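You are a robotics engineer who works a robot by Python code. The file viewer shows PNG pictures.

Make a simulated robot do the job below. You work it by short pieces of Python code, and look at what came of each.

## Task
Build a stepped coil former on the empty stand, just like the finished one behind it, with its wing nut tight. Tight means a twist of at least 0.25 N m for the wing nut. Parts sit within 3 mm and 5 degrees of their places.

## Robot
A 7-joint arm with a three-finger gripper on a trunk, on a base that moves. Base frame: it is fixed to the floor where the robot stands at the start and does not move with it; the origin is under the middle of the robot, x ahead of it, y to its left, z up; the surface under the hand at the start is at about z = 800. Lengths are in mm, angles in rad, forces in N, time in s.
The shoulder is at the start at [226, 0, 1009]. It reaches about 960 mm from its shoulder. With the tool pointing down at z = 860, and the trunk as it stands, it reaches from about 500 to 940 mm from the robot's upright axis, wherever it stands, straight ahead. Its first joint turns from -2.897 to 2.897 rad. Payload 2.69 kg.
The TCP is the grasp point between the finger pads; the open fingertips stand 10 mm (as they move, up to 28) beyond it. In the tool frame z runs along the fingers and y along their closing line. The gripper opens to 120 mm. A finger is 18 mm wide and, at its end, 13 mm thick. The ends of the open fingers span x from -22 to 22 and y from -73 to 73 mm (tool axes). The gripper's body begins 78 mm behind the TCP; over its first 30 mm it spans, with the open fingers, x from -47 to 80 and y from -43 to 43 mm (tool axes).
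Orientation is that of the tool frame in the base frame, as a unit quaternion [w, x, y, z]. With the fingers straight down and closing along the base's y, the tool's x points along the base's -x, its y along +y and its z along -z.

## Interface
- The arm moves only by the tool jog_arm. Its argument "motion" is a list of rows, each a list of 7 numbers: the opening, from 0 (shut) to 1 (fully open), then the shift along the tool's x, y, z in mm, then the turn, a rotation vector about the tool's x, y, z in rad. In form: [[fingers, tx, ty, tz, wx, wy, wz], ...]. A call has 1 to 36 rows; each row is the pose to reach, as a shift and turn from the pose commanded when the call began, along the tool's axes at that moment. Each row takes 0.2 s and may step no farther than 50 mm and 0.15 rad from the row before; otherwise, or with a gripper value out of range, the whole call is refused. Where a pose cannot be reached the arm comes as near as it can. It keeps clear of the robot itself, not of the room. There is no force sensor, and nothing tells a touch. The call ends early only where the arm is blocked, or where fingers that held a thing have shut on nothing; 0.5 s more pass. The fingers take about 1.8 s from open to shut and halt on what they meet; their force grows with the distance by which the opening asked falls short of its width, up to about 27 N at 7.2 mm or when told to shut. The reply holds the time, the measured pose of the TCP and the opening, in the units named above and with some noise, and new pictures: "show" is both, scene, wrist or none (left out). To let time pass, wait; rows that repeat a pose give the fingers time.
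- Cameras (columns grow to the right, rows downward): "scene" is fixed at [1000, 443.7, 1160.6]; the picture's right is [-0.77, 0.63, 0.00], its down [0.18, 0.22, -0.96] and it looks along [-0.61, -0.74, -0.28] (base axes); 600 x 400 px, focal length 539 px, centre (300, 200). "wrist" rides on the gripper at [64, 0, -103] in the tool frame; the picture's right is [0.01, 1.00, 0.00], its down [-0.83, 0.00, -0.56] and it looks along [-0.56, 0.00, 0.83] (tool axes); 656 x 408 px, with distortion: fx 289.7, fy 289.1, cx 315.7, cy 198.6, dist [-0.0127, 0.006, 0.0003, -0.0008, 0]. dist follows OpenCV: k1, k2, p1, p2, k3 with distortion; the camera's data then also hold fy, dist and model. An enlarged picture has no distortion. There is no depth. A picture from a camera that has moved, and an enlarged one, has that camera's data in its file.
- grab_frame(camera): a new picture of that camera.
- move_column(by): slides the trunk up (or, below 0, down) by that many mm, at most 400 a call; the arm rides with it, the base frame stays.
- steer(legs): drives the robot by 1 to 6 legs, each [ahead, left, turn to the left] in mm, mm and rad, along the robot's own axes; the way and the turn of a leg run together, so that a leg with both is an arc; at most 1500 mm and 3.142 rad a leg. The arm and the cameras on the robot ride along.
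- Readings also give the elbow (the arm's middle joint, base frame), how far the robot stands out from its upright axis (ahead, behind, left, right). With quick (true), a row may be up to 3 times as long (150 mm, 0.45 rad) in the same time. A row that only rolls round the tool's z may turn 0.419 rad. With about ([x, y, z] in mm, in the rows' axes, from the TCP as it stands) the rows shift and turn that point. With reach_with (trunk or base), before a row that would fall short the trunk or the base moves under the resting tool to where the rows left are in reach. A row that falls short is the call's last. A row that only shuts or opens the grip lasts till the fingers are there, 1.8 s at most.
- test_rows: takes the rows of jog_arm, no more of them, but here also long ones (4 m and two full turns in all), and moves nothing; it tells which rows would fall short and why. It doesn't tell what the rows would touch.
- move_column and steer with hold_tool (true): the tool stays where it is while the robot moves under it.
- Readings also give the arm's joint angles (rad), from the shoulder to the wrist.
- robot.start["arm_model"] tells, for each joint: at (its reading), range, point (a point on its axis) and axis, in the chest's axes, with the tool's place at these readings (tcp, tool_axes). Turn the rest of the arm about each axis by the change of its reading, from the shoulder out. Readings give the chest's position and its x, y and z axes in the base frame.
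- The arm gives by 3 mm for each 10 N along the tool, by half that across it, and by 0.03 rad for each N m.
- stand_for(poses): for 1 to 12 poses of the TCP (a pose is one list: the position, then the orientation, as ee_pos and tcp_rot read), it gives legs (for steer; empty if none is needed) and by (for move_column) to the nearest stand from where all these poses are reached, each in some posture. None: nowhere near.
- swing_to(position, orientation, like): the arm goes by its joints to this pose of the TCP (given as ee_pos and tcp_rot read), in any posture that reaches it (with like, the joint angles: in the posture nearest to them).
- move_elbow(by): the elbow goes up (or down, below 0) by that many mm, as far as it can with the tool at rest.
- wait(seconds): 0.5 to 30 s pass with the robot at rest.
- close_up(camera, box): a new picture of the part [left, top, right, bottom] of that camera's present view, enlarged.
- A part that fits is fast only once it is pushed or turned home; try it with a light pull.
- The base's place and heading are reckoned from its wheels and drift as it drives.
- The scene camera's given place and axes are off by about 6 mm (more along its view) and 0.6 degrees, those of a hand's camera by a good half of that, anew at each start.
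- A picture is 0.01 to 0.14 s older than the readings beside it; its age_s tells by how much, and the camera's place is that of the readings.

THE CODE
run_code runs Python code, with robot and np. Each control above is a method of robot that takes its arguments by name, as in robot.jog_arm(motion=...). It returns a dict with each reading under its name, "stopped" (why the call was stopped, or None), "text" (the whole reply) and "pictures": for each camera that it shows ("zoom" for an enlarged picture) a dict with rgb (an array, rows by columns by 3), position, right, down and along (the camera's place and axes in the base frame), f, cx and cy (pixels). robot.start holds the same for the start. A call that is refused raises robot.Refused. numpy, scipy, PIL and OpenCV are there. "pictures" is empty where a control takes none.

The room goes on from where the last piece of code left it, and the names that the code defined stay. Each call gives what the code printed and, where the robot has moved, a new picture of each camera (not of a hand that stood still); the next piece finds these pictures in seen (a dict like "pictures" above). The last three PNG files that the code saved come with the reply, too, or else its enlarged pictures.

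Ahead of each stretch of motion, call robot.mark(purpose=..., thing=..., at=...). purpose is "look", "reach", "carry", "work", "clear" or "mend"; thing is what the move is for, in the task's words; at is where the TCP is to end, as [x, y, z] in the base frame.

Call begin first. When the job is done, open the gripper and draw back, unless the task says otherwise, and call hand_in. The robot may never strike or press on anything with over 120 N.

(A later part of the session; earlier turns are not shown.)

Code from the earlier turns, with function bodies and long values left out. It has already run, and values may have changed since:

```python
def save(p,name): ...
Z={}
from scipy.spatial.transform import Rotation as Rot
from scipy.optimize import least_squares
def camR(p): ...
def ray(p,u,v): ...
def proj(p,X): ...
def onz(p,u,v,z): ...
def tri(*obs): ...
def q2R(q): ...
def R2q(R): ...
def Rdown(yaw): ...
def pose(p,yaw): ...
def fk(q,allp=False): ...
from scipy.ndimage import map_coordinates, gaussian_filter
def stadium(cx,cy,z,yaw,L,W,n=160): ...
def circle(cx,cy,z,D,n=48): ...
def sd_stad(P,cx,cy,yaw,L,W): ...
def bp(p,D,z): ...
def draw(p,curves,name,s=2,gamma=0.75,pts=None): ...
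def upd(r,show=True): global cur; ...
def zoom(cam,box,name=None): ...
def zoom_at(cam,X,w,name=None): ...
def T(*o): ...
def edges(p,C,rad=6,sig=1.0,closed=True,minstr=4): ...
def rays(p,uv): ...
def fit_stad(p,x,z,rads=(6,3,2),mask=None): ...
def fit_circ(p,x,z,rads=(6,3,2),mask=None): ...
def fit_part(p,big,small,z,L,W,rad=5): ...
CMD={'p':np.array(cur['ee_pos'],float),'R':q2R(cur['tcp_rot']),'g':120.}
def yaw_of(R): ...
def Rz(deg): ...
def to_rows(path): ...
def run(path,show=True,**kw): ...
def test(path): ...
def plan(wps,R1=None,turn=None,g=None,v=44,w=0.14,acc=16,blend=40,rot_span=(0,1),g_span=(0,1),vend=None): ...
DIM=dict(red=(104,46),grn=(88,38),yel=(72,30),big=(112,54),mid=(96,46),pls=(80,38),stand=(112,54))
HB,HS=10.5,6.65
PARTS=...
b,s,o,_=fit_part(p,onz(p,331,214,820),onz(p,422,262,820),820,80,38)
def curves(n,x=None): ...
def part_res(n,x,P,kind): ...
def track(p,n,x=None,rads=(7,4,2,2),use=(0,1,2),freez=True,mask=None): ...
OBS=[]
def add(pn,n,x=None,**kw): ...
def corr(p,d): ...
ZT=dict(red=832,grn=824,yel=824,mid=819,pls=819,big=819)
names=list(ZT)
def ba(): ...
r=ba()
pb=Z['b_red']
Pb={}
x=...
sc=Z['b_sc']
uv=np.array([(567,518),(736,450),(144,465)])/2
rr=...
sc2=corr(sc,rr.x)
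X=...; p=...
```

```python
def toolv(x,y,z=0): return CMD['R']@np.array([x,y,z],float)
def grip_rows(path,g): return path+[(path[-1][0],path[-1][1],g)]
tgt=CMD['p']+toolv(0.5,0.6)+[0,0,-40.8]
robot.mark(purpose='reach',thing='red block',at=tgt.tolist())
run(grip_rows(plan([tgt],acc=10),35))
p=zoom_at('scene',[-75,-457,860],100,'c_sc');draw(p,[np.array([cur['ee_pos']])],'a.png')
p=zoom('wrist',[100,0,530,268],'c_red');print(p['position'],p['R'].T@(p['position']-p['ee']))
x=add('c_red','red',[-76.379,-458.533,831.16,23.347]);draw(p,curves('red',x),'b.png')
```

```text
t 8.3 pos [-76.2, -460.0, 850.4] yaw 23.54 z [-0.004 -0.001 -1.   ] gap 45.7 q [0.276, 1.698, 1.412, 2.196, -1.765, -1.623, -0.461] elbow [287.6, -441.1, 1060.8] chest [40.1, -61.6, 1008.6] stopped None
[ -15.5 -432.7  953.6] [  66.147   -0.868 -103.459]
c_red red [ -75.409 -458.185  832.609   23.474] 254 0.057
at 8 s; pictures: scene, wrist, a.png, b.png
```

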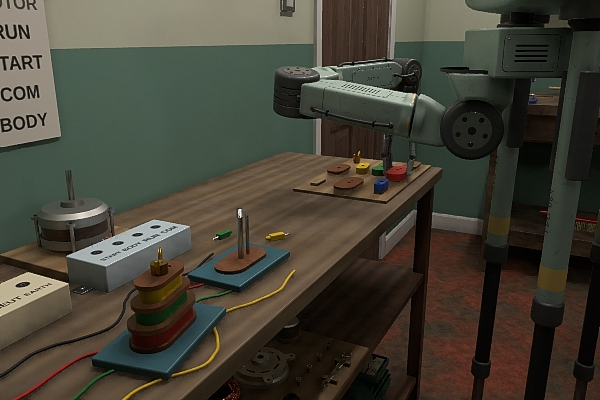

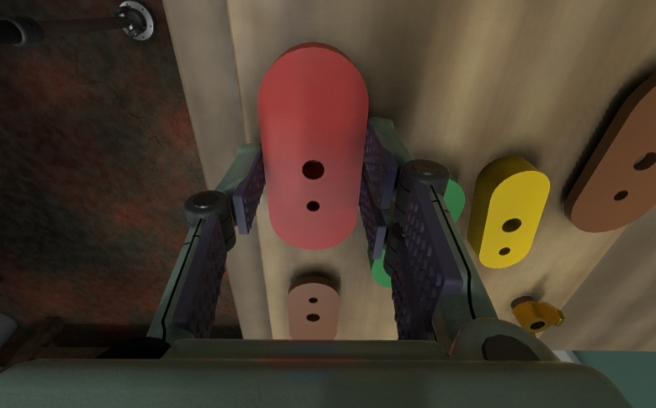

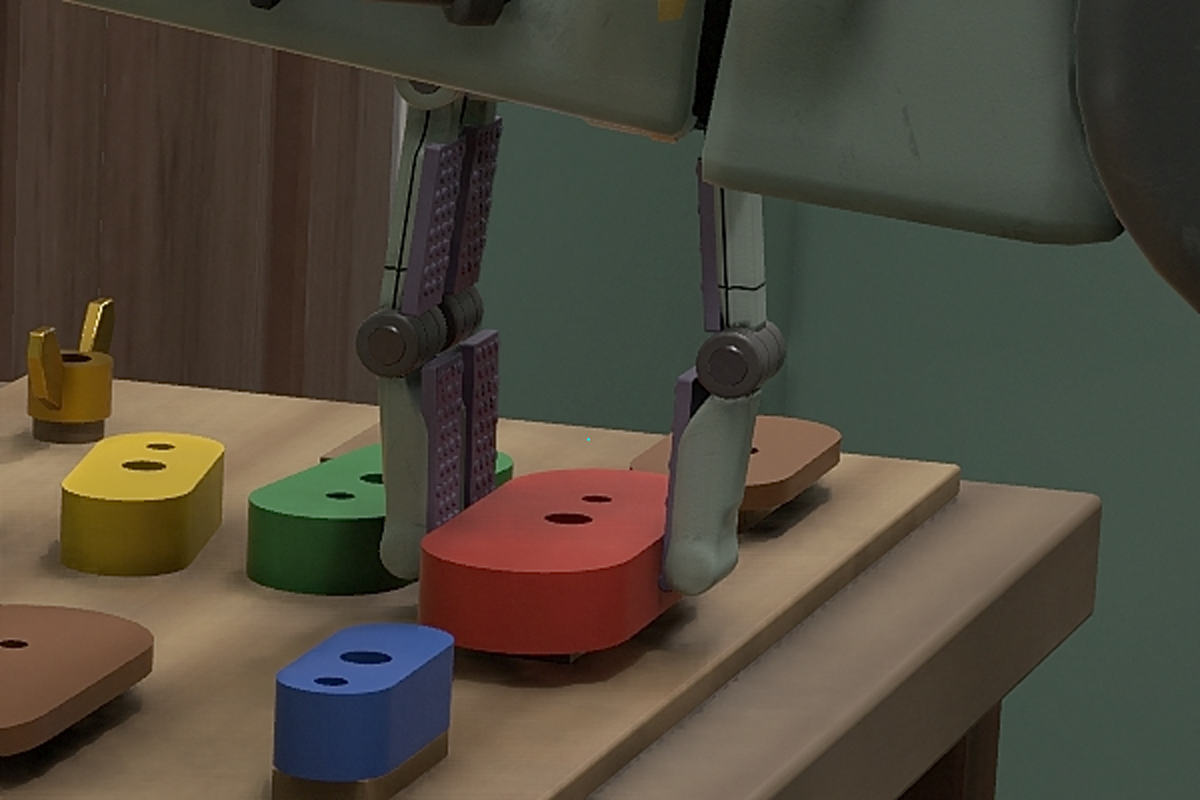

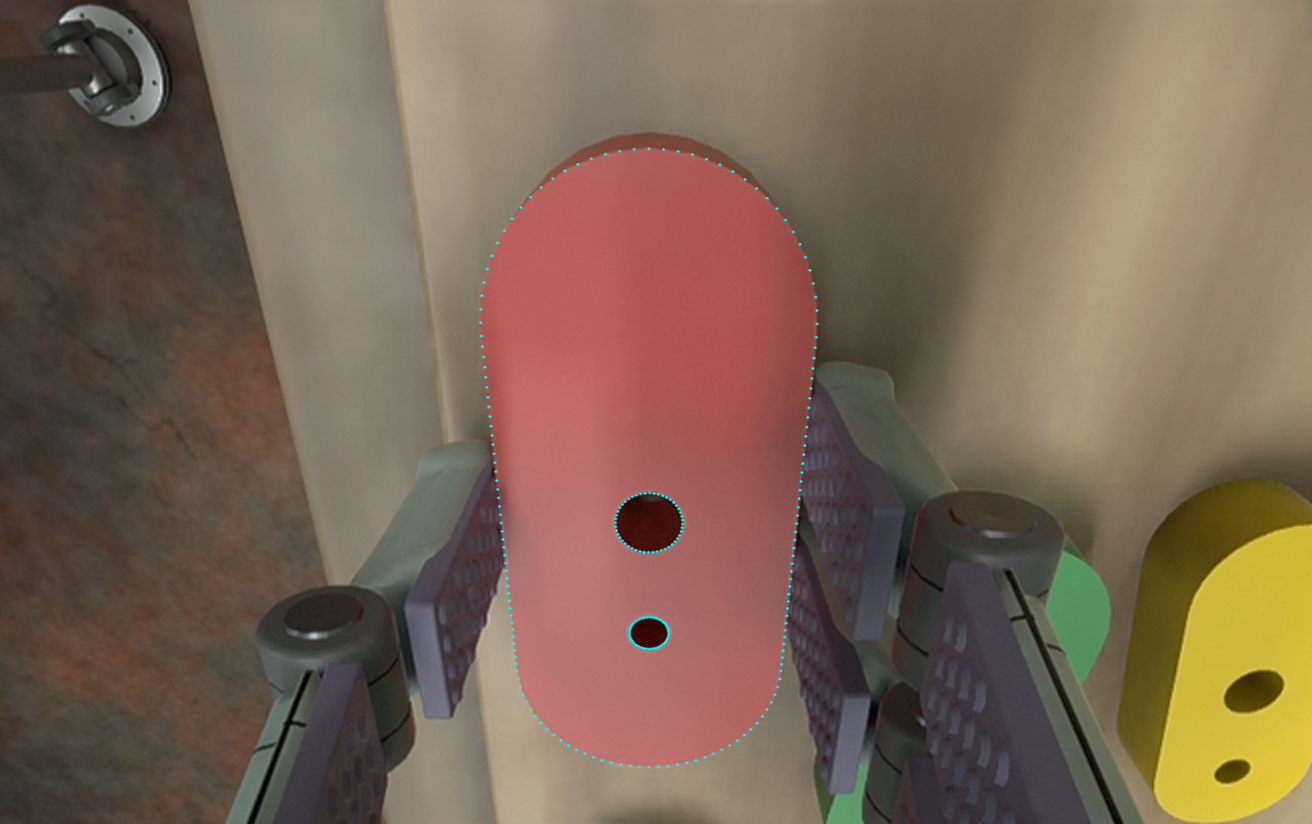

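```python
ROD=np.array([558.5,-248.5])
Rs=Rdown(23.4)
pre=np.r_[ROD,958]-Rs@np.array([12,-72,0])
print(pre)
path=plan([CMD['p']+[0,0,70],[330,-530,958],pre],Rs,blend=[45,260])
print(len(path),min(np.hypot(p[0]-117,p[1]+126) for p,_,_ in path))
t=robot.test_rows(motion=to_rows(path))['text'];print(t)
if t.startswith('every'):
    robot.mark(purpose='carry',thing='red block',at=[558.5,-248.5,854])
    run(path)
    p=zoom_at('scene',[550,-265,880],170,'d_sc');draw(p,[np.array([cur['ee_pos']])],'a.png')
    p=zoom('wrist',[100,0,420,200],'d_w');draw(p,curves('stand',[*ROD,818,23.4]),'b.png')
```

```text
[ 576.082 -319.344  958.   ]
20 360.5555010794079
every row is in reach
t 11.0 pos [312.5, -475.9, 952.7] yaw 23.43 z [-0.007 -0.004 -1.   ] gap 35.3 q [-0.723, 1.838, 1.239, 2.026, -1.965, -1.731, 0.644] elbow [458.5, -152.7, 1113.2] chest [40.2, -61.3, 1008.7] stopped stopped in row 12: the held thing left the tool; the commanded pose is now the measured one
!! clock: 11.0
ee_pos: [312.5, -475.9, 952.7]
tcp_rot: [0.001, 0.979, 0.203, -0.004]
finger_gap: 35.3
joint angles: [-0.723, 1.838, 1.239, 2.026, -1.965, -1.731, 0.644]
elbow: [458.5, -152.7, 1113.2]
joints allow a turn about the tool's z of: [2.443, -3.665]
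trunk travel left (down, up): [-585.0, 28.0]
robot x, y, heading: [-59.5, 18.8, -0.703]
stands out: [653.0, 306.0, 306.0, 306.0]
chest position: [40.2, -61.3, 1008.7]
chest axes: [[0.7614, -0.6483, 0.0002], [0.6483, 0.7614, -0.0004], [0.0001, 0.0004, 1.0]]
stopped in row 12: the held thing left the tool; the commanded pose is now the measured one
at 11 s; pictures: scene, wrist, a.png, b.png
```

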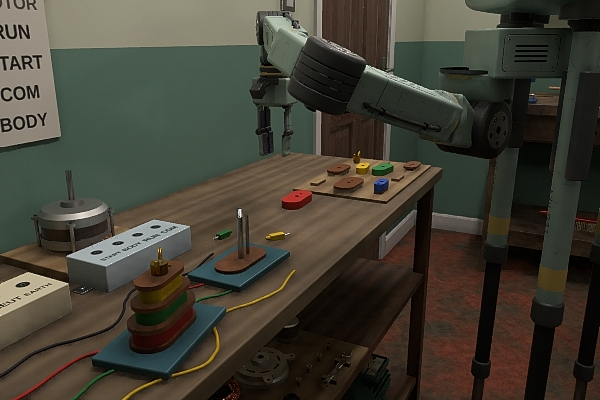

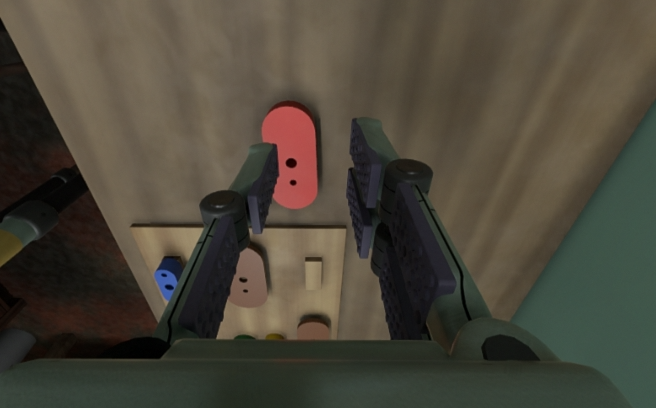

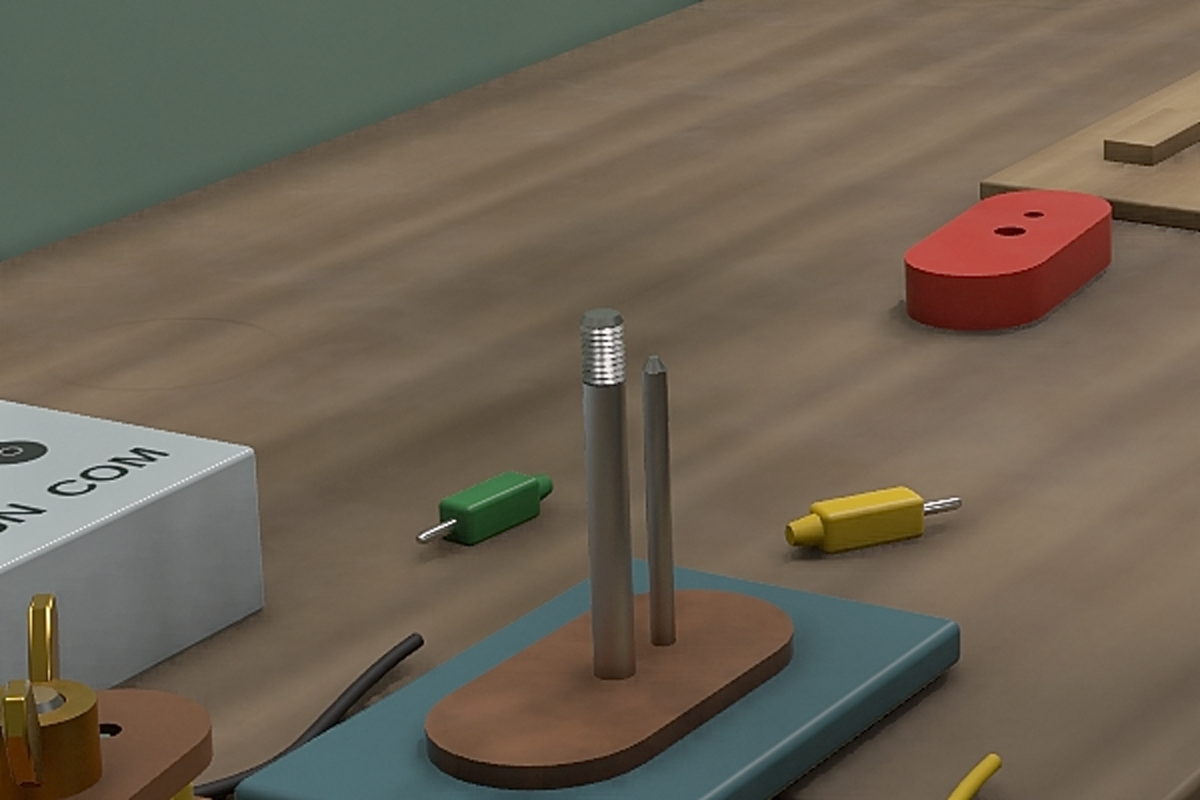

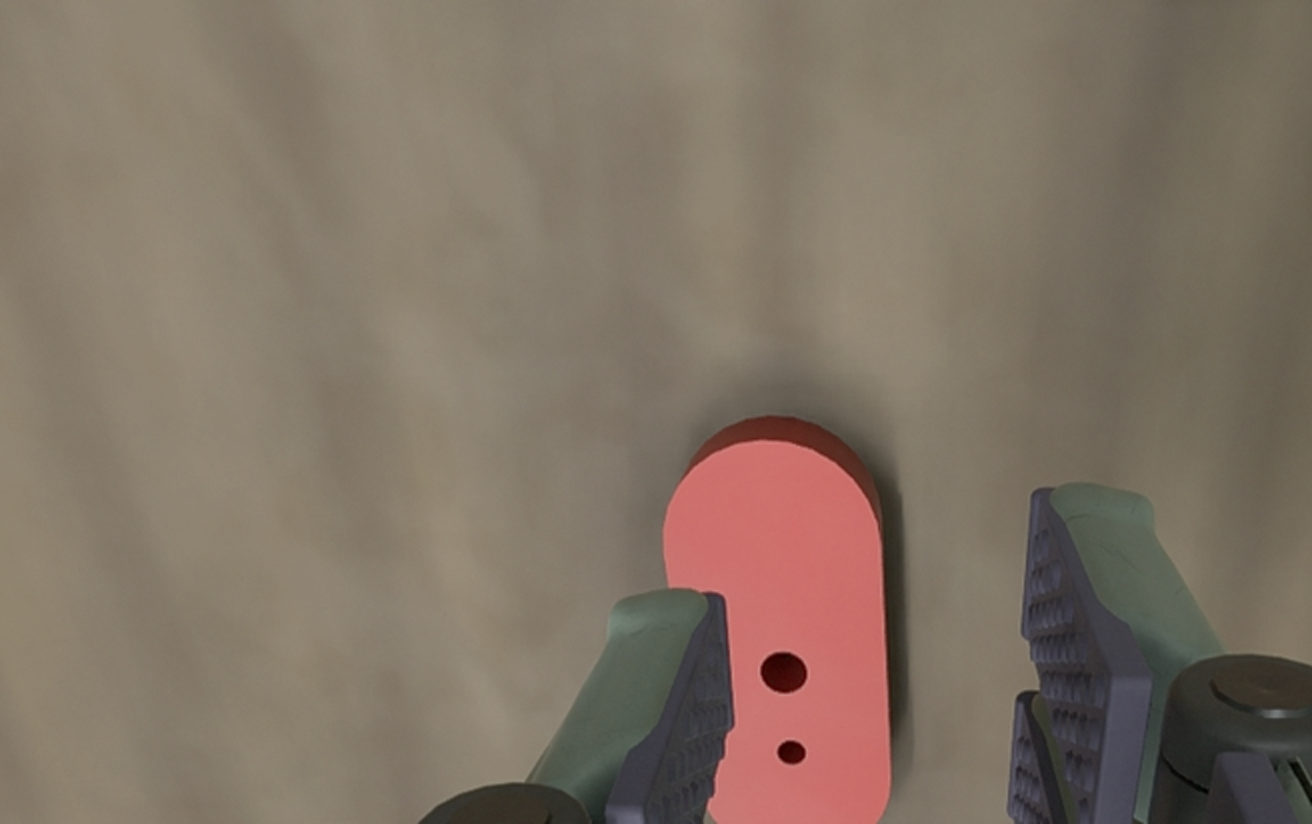

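```python
import matplotlib
```

```text
Traceback (most recent call last):
  File "code19", line 2, in <module>
    import matplotlib
ModuleNotFoundError: No module named 'matplotlib'
at 11 s; pictures: none, as the robot has not moved
```

```python
p=zoom('wrist',[200,90,400,215],'d_red');zoom('wrist',[120,200,360,350],'d_tray')
X=onz(Z['d_w'],392,336,818);Xs=onz(Z['d_w'],395.5,376,818)
x=add('d_red','red',[*X,np.degrees(np.arctan2(*(X-Xs)[1::-1]))]);draw(p,curves('red',x),'a.png');xred=x
pn,n,E,K=[o for o in OBS if o[0]=='c_red'][0];p=Z[pn];xx=track(p,'red',[-75.4,-458.2,832.6,23.47])[0]
P=bp(p,rays(p,E),xx[2]);res=part_res('red',xx,P,K)
print(res[K==0].round(2));print(res[K==1].mean(),res[K==2].mean())
p=zoom('scene',[270,135,430,225],'d_sc2');draw(p,[],'b.png')
draw(Z['d_tray'],curves('big'),'c.png')
```

```text
d_red red [ 251.719 -479.174  815.297   26.002] 225 0.068
[ 0.07 -0.07 -0.    0.06 -0.07 -0.    0.06 -0.06 -0.   -0.   -0.06 -0.   -0.   -0.06  0.06 -0.   -0.06  0.05 -0.06 -0.06  0.05 -0.06 -0.06  0.05
 -0.06 -0.    0.06 -0.06 -0.   -0.06  0.12 -0.   -0.   -0.06 -0.   -0.06 -0.06  0.    0.    0.    0.07  0.07  0.07  0.07  0.07  0.07  0.07  0.07
  0.07  0.07  0.07  0.07  0.    0.08  0.08  0.08  0.    0.    0.    0.    0.    0.08  0.08  0.08  0.08  0.08  0.08  0.    0.08  0.    0.08  0.08
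  0.08  0.08 -0.   -0.    0.09 -0.   -0.   -0.   -0.09 -0.09 -0.09 -0.1  -0.1  -0.   -0.1  -0.11 -0.11 -0.23 -0.12 -0.   -0.12 -0.   -0.12 -0.13
 -0.13 -0.13 -0.26 -0.   -0.13 -0.   -0.   -0.13 -0.12 -0.   -0.12 -0.12 -0.   -0.11 -0.   -0.   -0.   -0.   -0.1  -0.   -0.   -0.09 -0.09 -0.
 -0.    0.09  0.09  0.09  0.08  0.08  0.08  0.08  0.08  0.08  0.08  0.08  0.08 -0.    0.08  0.08  0.16  0.08  0.08  0.08  0.08  0.08 -0.    0.08
  0.08  0.15  0.07  0.07  0.07  0.07  0.07 -0.    0.07  0.14  0.07  0.07  0.14  0.14]
-0.018749135303332703 -0.025853812169564273
at 11 s; pictures: a.png, b.png, c.png
```

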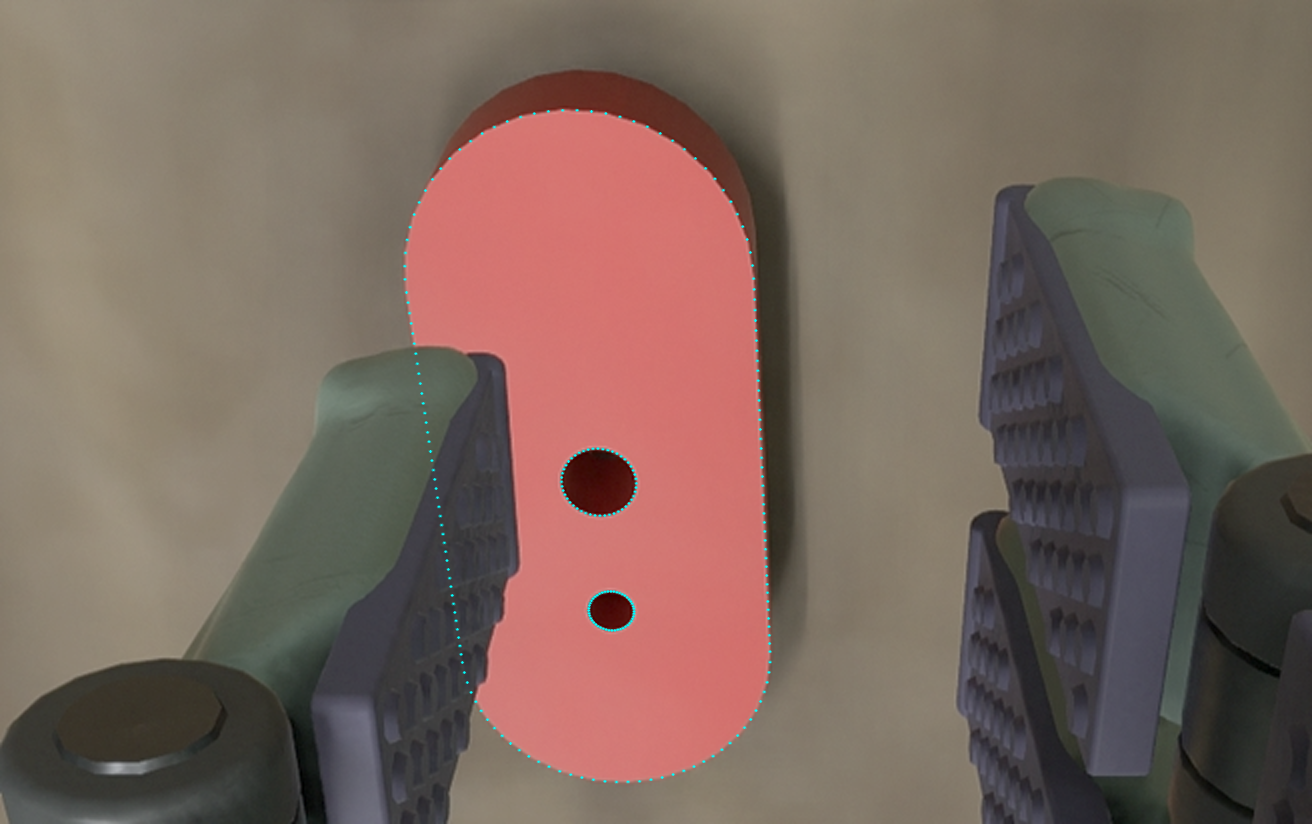

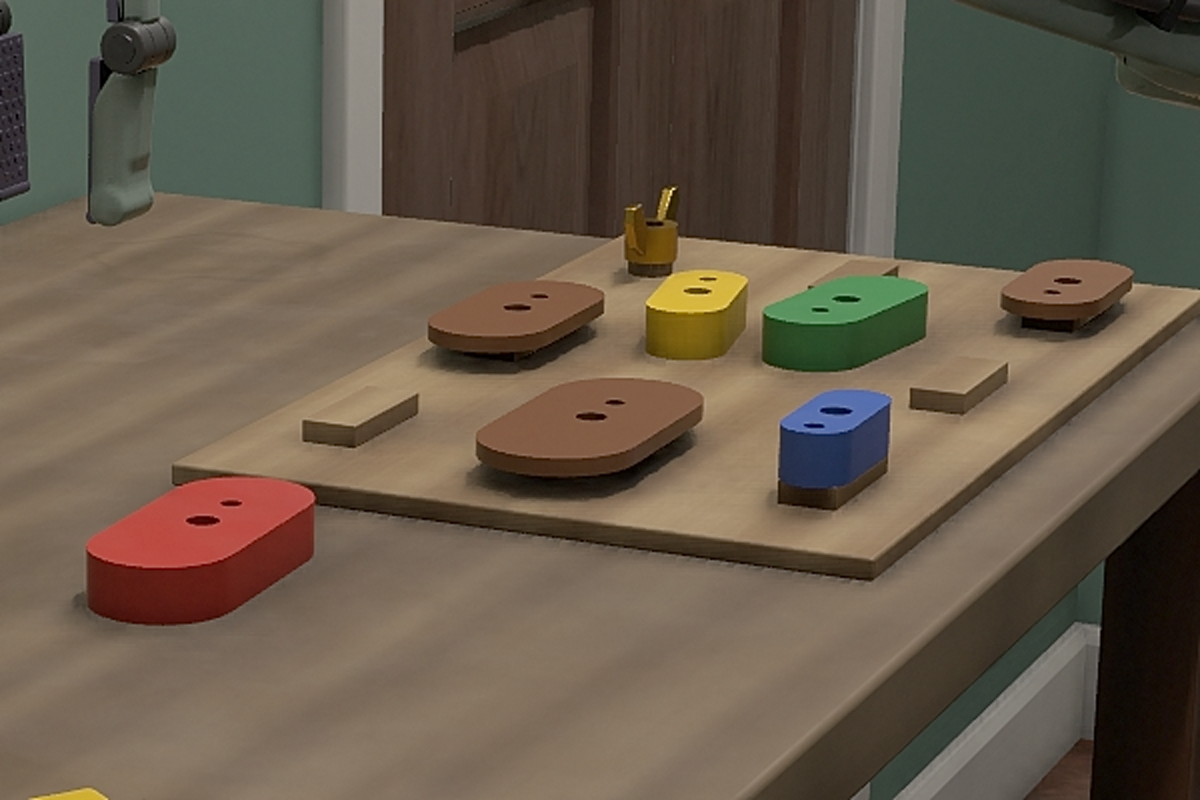

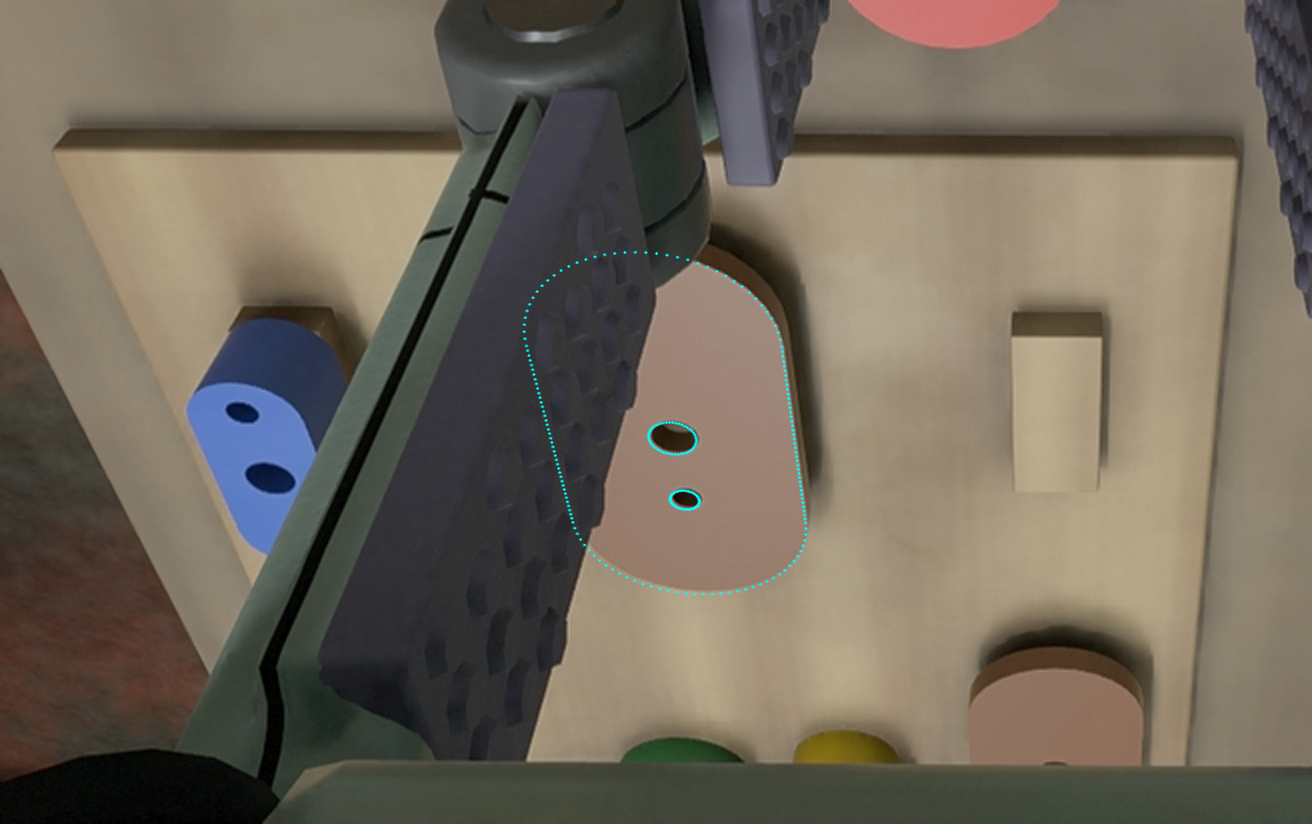

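```python
def edges(p,C,rad=6,sig=1.0,closed=True,minstr=4):
    uv=proj(p,C);t=np.roll(uv,-1,0)-np.roll(uv,1,0) if closed else np.gradient(uv,axis=0)
    t/=np.linalg.norm(t,axis=1)[:,None]+1e-9;nn=np.c_[-t[:,1],t[:,0]]
    key='_g%.1f'%sig
    if key not in p: p[key]=[gaussian_filter(p['rgb'][...,c].astype(float),sig) for c in range(3)]
    s=np.arange(-rad,rad+.01,0.25);P=uv[:,None,:]+nn[:,None,:]*s[None,:,None]
    V=np.stack([map_coordinates(g,[P[...,1]-.5,P[...,0]-.5],order=3,mode='nearest') for g in p[key]],-1)
    G=np.linalg.norm(np.gradient(V,axis=1),axis=-1)*4
    i=G.argmax(1);st=G.max(1);k=np.arange(len(uv));j=np.clip(i,1,len(s)-2)
    a,b,c=G[k,j-1],G[k,j],G[k,j+1];off=np.clip(0.5*(a-c)/(a-2*b+c-1e-9),-.5,.5)
    E=uv+nn*(s[j]+0.25*off)[:,None]
    H,W=p['rgb'].shape[:2]
    ok=(i>0)&(i<len(s)-1)&(st>minstr)&(E[:,0]>2)&(E[:,0]<W-2)&(E[:,1]>2)&(E[:,1]<H-2)
    return E,ok
DIM=dict(red=(103.75,46),grn=(87.8,38),yel=(71.85,30),big=(111.7,54),mid=(95.75,46),pls=(79.8,38),stand=(111.7,54))
HB,HS=10.46,6.6
RTC=camR(dict(right=[0.005,1,0.0],down=[-0.8312,0.004,-0.556],along=[-0.556,0.003,0.8312]));PTC=np.array([64.5,-0.2,-103.3])
def astool(p,P=None,R=None):
    """the wrist picture with its camera put at the commanded pose"""
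    P=p['cp'] if P is None else P;R=p['cR'] if R is None else R
    q=dict(p);q['position']=P+R@PTC;q['right'],q['down'],q['along']=(R@RTC).T;return q
def track6(p,n,x0,**kw):
    """pose of a part's top face, with tilt (rotation vector about base x,y)"""
    x,E,K,e=track(p,n,x0,**kw);D=rays(p,E);o=np.array(p['position'])
    def f(v):
        Rt=Rot.from_rotvec([v[4],v[5],0]).as_matrix();ol=Rt.T@(o-v[:3]);Dl=D@Rt
        P=ol+Dl*(-ol[2]/Dl[:,2])[:,None];return part_res(n,[0,0,0,v[3]],P,K)
    r=least_squares(f,np.r_[x,0,0],x_scale=[1,1,1,1,.01,.01],loss='soft_l1',f_scale=0.1)
    return x,r.x,np.std(r.fun)
_z=zoom
def zoom(cam,box,name=None):
    p=_z(cam,box,name);p['cp']=CMD['p'].copy();p['cR']=CMD['R'].copy();return p
R234=Rdown(23.4)
for pn,P in (('b_red',np.array([-75.2,-457.2,890])),('c_red',tgt)):
    print(pn,*track6(astool(Z[pn],P,R234),'red',[-75,-457.5,832,23.4]))
p=Z['d_red'];Rc=camR(p)@RTC.T;Pc=p['position']-Rc@PTC;print(Pc,Rc[:,2],yaw_of(Rc))
print(*track6(p,'red',xred))
CMD['p']=(Pc+np.array(cur['ee_pos']))/2;CMD['R']=Rot.from_matrix([Rc,q2R(cur['tcp_rot'])]).mean().as_matrix();CMD['g']=35
print(CMD)
```

```text
b_red [ -75.561 -457.098  832.514   23.376] [ -75.54  -457.083  832.666   23.372   -0.      -0.005] 0.042231153444658935
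c_red [ -75.17  -456.735  831.513   23.429] [ -75.144 -456.716  831.668   23.421   -0.      -0.005] 0.04009138692361817
[ 312.614 -476.705  951.524] [-0.002 -0.001 -1.   ] 23.391869985552745
[ 251.939 -479.113  815.726   25.99 ] [ 252.147 -479.054  816.208   25.908   -0.006   -0.009] 0.053425909186807084
{'p': array([ 312.557, -476.302,  952.112]), 'R': array([[ 0.918,  0.397, -0.005],
       [ 0.397, -0.918, -0.002],
       [-0.005,  0.   , -1.   ]]), 'g': 35}
at 11 s; pictures: none, as the robot has not moved
```

```python
robot.mark(purpose='mend',thing='red block',at=[252,-479,832])
run(plan([[252.5,-478.7,900],[252.5,-478.7,862]],Rdown(26),g=62,blend=45,g_span=(0,0.8),acc=12))
p=zoom('wrist',[120,10,510,253],'e_red');q=astool(p)
x,v,e=track6(q,'red',[252,-479,817.5,26],rads=(12,7,4,2,2));print(x,v*[1,1,1,1,1e3,1e3],e);draw(q,curves('red',x),'a.png')
print('in tool',CMD['R'].T@(x[:3]-CMD['p']),' before',R234.T@(np.array([-75.17,-456.735,831.513])-tgt))
p=zoom_at('scene',[252,-479,830],100,'e_sc');draw(p,[],'b.png')
```

```text
t 12.9 pos [251.8, -479.0, 863.7] yaw 25.77 z [-0.001  0.004 -1.   ] gap 61.9 q [-0.634, 1.78, 1.412, 2.199, -1.833, -1.574, 0.403] elbow [463.0, -185.6, 1090.0] chest [40.1, -61.6, 1008.3] stopped None
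[ 251.524 -479.041  815.589   25.926] [ 251.52  -479.028  815.601   25.914   -4.24    -2.461] 0.03989959228144567
in tool [-1.027 -0.122 46.411]  before [-0.288 -1.015 17.687]
at 13 s; pictures: scene, wrist, a.png, b.png
```

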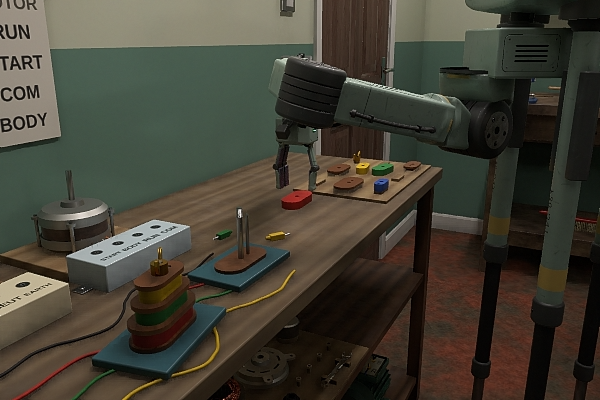

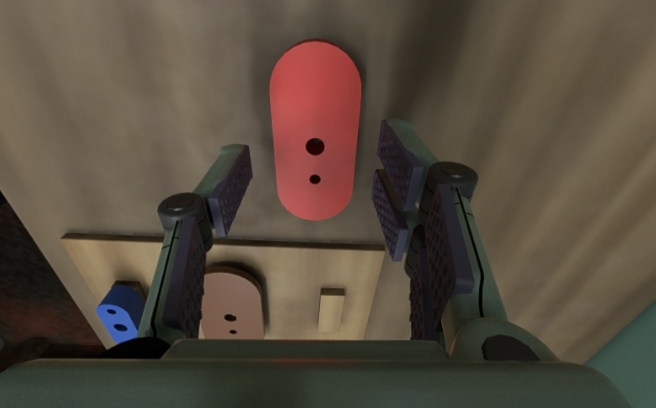

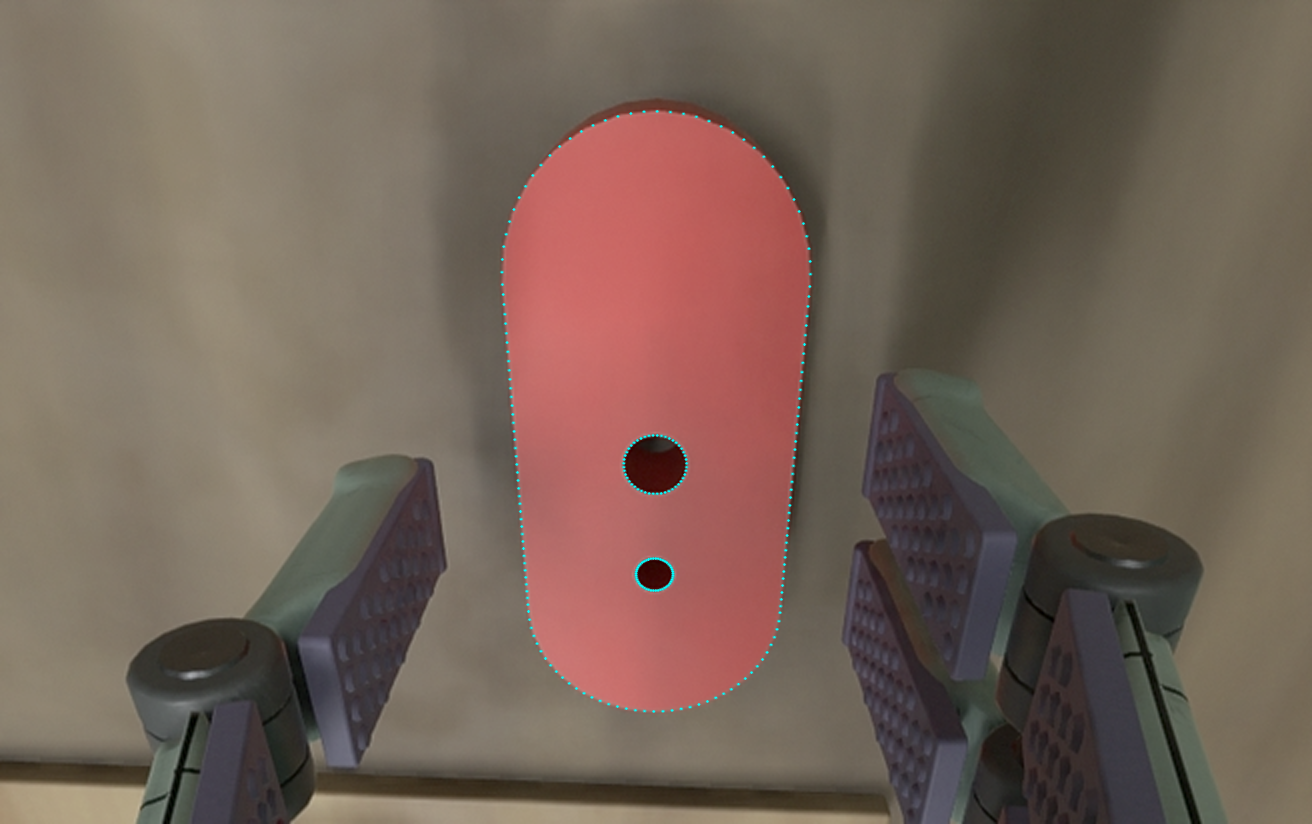

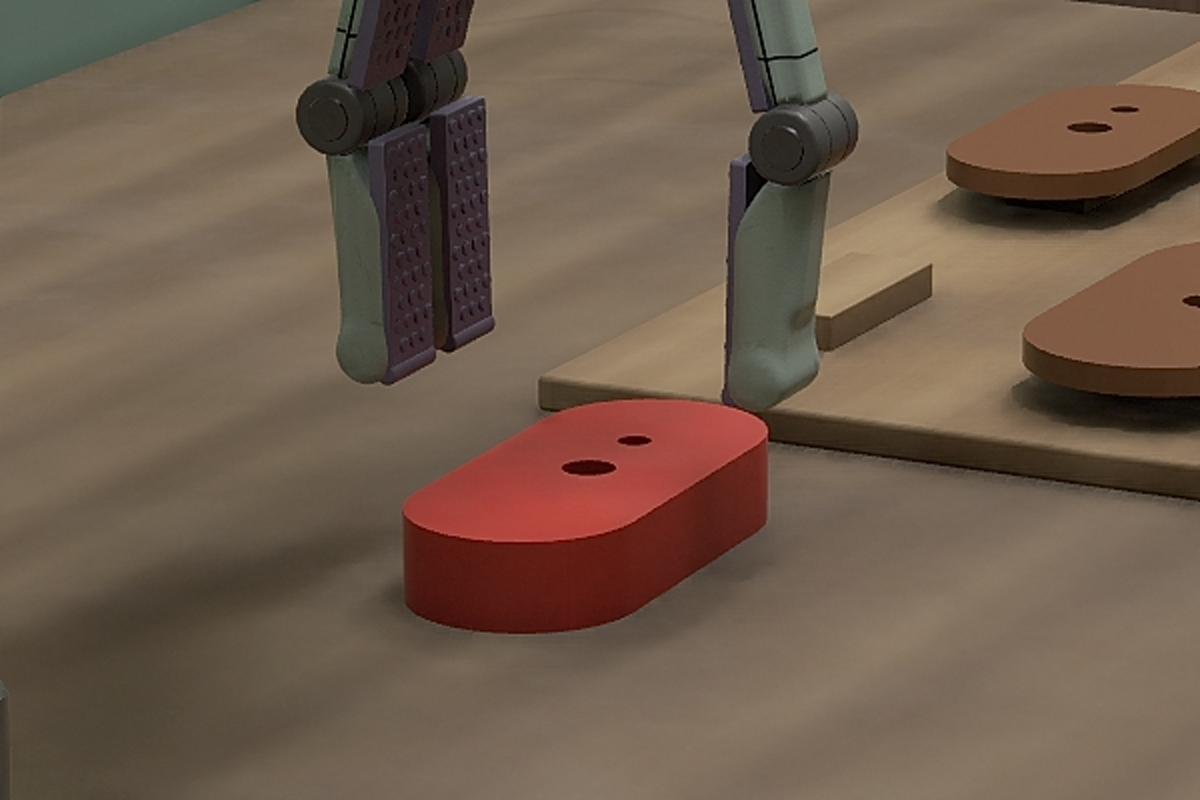

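```python
def intool(pn,n,guess,box=[100,0,530,268],**kw):
    p=zoom('wrist',box,pn);R=Rdown(0);q=astool(p,np.zeros(3),R)
    x,v,e=track6(q,n,[guess[0],-guess[1],-guess[2],guess[3]],**kw)
    out=np.array([v[0],-v[1],-v[2],v[3],v[4]*1e3,v[5]*1e3]);print(pn,n,'in tool xyz,yaw(ccw),tilt',out,'res %.3f'%e);return out
tgt=CMD['p']+toolv(-0.2,0.9)+[0,0,-32.0]
robot.mark(purpose='mend',thing='red block',at=tgt.tolist())
run(grip_rows(plan([tgt],acc=10),0))
h1=intool('f_red','red',[-0.8,-1,14.4,0])
robot.mark(purpose='carry',thing='red block',at=[558.5,-248.5,851])
run(plan([CMD['p']+[0,0,25],CMD['p']+[35,10,55]],acc=9,v=30))
h2=intool('g_red','red',h1)
p=zoom_at('scene',CMD['p']+[0,0,-10],100,'g_sc');draw(p,[],'b.png')
```

```text
t 15.2 pos [252.3, -479.8, 829.5] yaw 26.13 z [ 0.002  0.    -1.   ] gap 46.1 q [-0.625, 1.737, 1.484, 2.215, -1.756, -1.543, 0.387] elbow [463.8, -188.7, 1070.1] chest [40.1, -61.6, 1008.3] stopped None
f_red red in tool xyz,yaw(ccw),tilt [-0.565 -1.075 14.331 -0.063 -4.596 -1.048] res 0.048
t 16.7 pos [288.1, -469.8, 886.1] yaw 26.02 z [ 0.  0. -1.] gap 46.1 q [-0.714, 1.78, 1.36, 2.161, -1.864, -1.627, 0.504] elbow [466.9, -156.6, 1092.3] chest [40.1, -61.7, 1008.6] stopped None
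g_red red in tool xyz,yaw(ccw),tilt [-0.58  -1.07  14.38  -0.084 -3.137  0.086] res 0.053
at 17 s; pictures: scene, wrist, b.png
```

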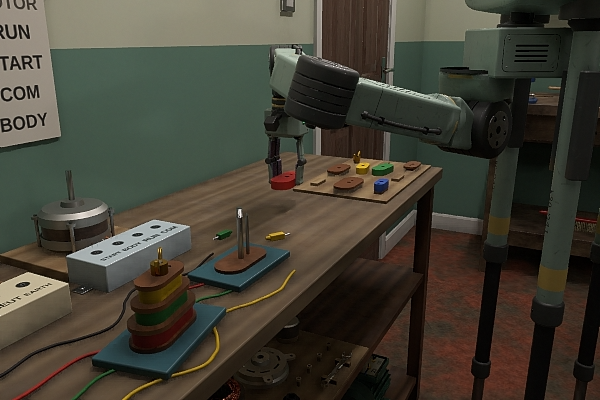

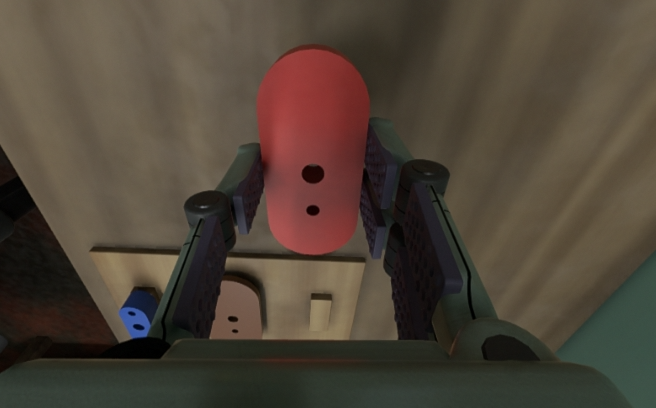

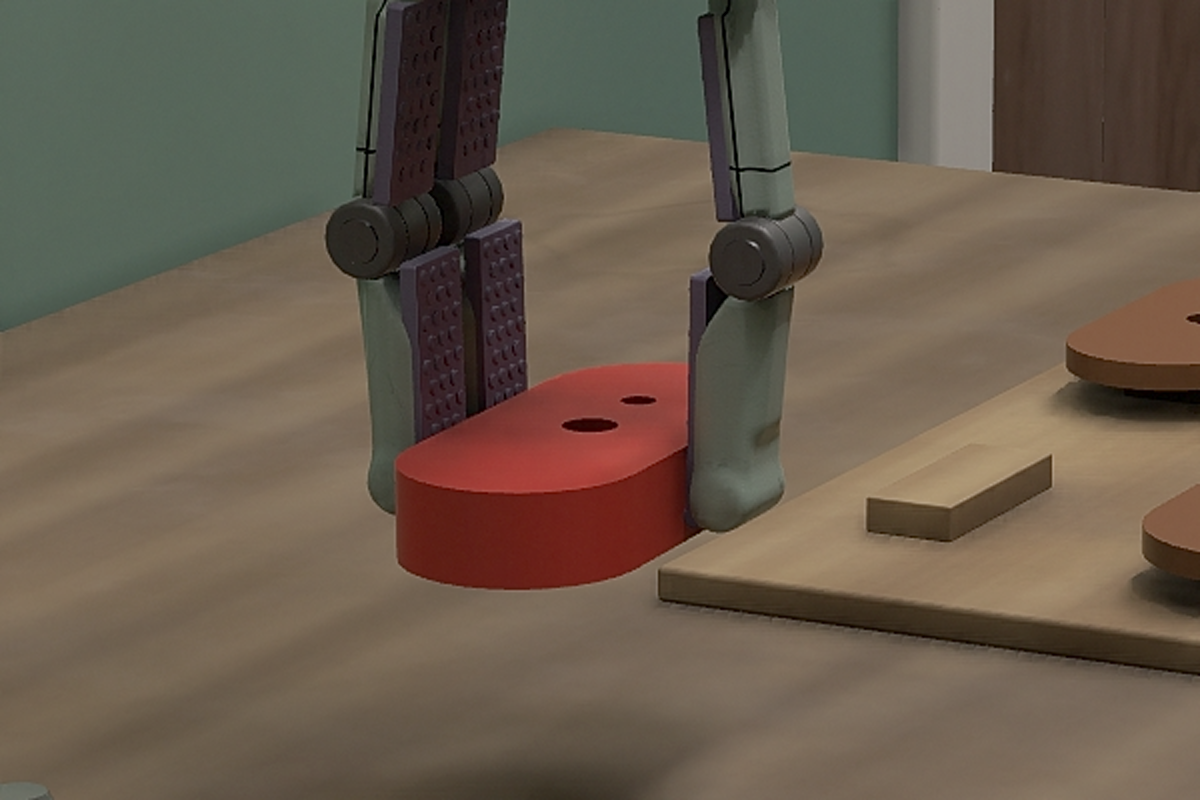

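```python
pre=np.r_[ROD,952]-Rs@np.array([12,-72,0])
path=plan([[470,-440,952],pre],Rs,blend=150,v=36,acc=11)
run(path)
h3=intool('h_red','red',h2)
p=zoom_at('scene',[550,-265,880],170,'h_sc');draw(p,[np.array([cur['ee_pos']])],'a.png')
p=zoom('wrist',[100,0,420,200],'h_w');draw(astool(p),curves('stand',[*ROD,817,23.4]),'b.png')
```

```text
t 19.8 pos [576.0, -320.4, 952.8] yaw 23.54 z [-0.001  0.004 -1.   ] gap 46.1 q [-1.19, 1.843, 1.349, 1.688, -1.871, -1.754, 1.471] elbow [437.6, 4.5, 1114.2] chest [40.1, -61.7, 1008.7] stopped None
h_red red in tool xyz,yaw(ccw),tilt [-0.576 -1.07  14.4   -0.09  -3.613 -0.34 ] res 0.053
at 20 s; pictures: scene, wrist, a.png, b.png
```

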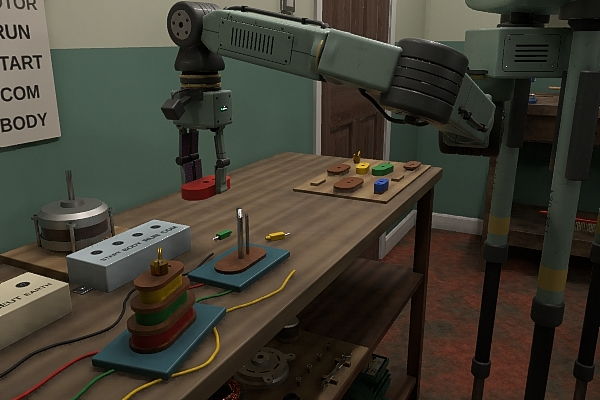

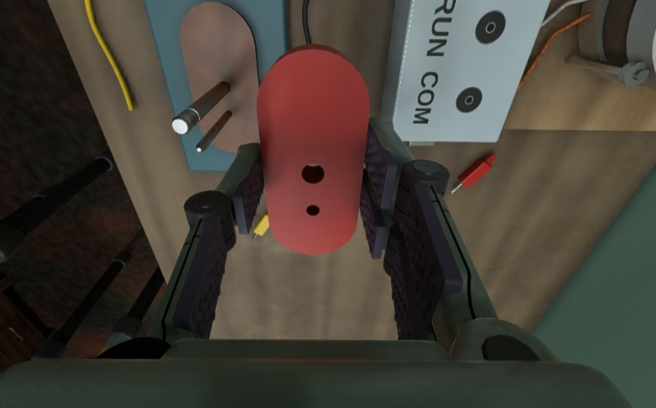

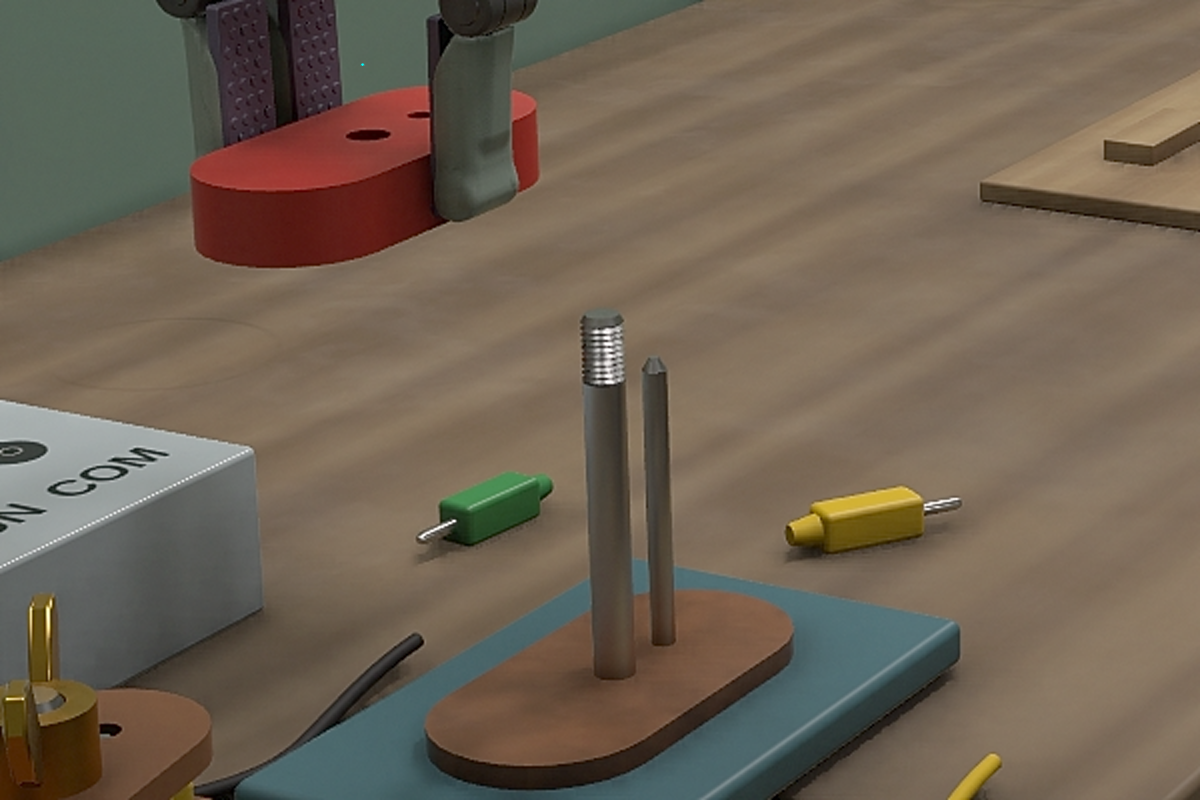

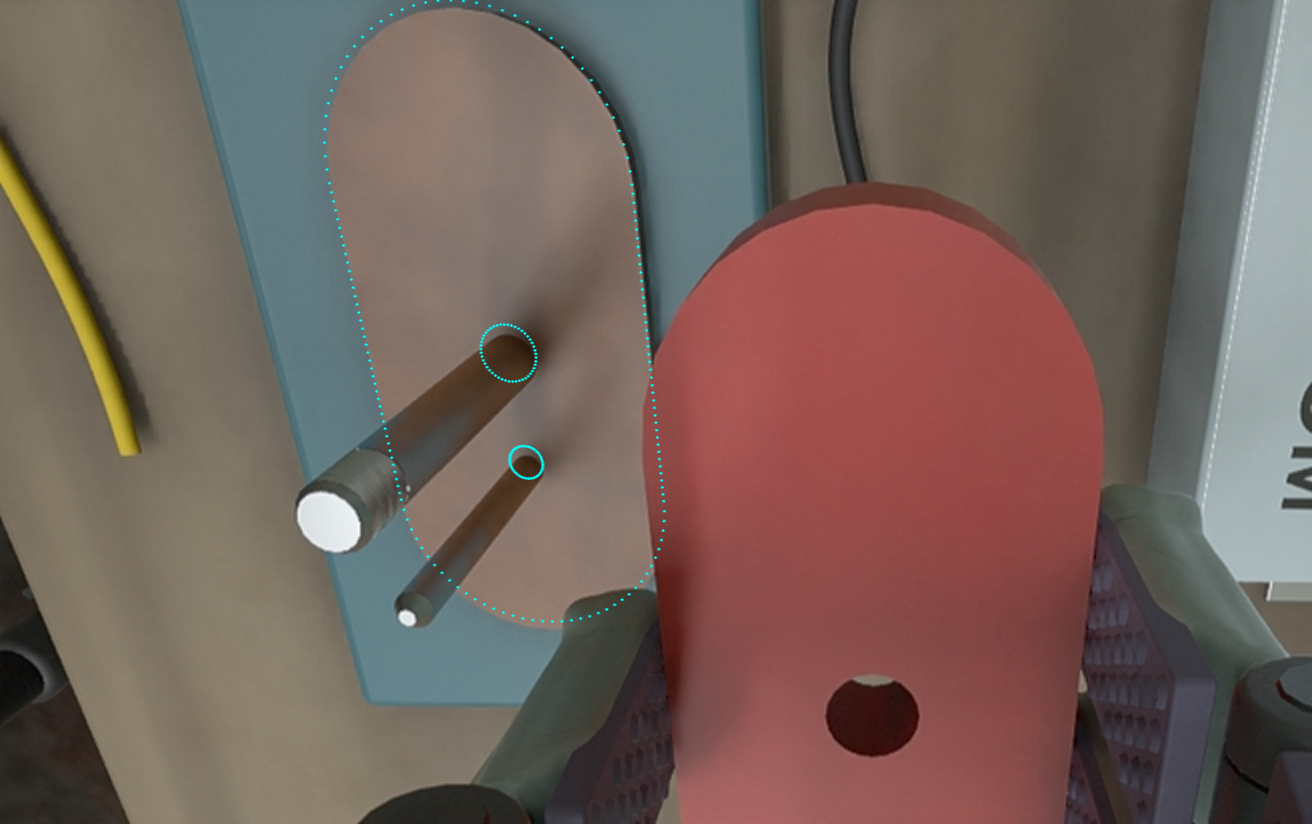

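```python
p=zoom('wrist',[90,0,360,168],'h_st');q=astool(p);zoom('wrist',[0,0,656,408],'h_all')
def m_st(C,E):
    uv=(E-[q['cx'],q['cy']])/q['f']*Z['h_w']['f']*2+np.array([Z['h_w']['cx'],Z['h_w']['cy']])*2
    return ~((uv[:,0]>555)&(uv[:,1]>340))&~((uv[:,0]<470)&(uv[:,1]>410))
x,v,e=track6(q,'stand',[557,-249,817,23.4],use=(0,),mask=m_st,rads=(5,3,2,1.5));print(x,v*[1,1,1,1,1e3,1e3],e)
pt=zoom('wrist',[145,98,255,166],'h_top');qt=astool(pt)
X=onz(astool(Z['h_w']),329/2,521/2,904);c1,e1,E1=fit_circ(qt,[X[0],X[1],7.6],904);print(c1,e1)
X=onz(astool(Z['h_w']),407/2,618/2,887);c2,e2,E2=fit_circ(qt,[X[0],X[1],2.6],887,rads=(4,3,2));print(c2,e2)
draw(qt,[circle(*c1[:2],904,c1[2]),circle(*c2[:2],887,c2[2])]+curves('stand',x),'a.png')
draw(q,curves('stand',x),'b.png')
ps=zoom('scene',[170,160,290,240],'h_sc2');ps3=zoom('scene',[180,200,300,280],'h_sc3');draw(ps,[],'c.png')
xs,Es,Ks,_=track(q,'stand',x,use=(0,),mask=m_st,rads=(2,1.5))
```

```text
[ 557.652 -249.5    818.196   23.328] [ 557.688 -249.532  818.422   23.272   -4.544   -3.646] 0.04885723627663597
[ 556.041 -248.324    8.077] 0.02137883594867862
[ 536.464 -256.778    2.473] 0.005356193183202351
at 20 s; pictures: a.png, b.png, c.png
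```

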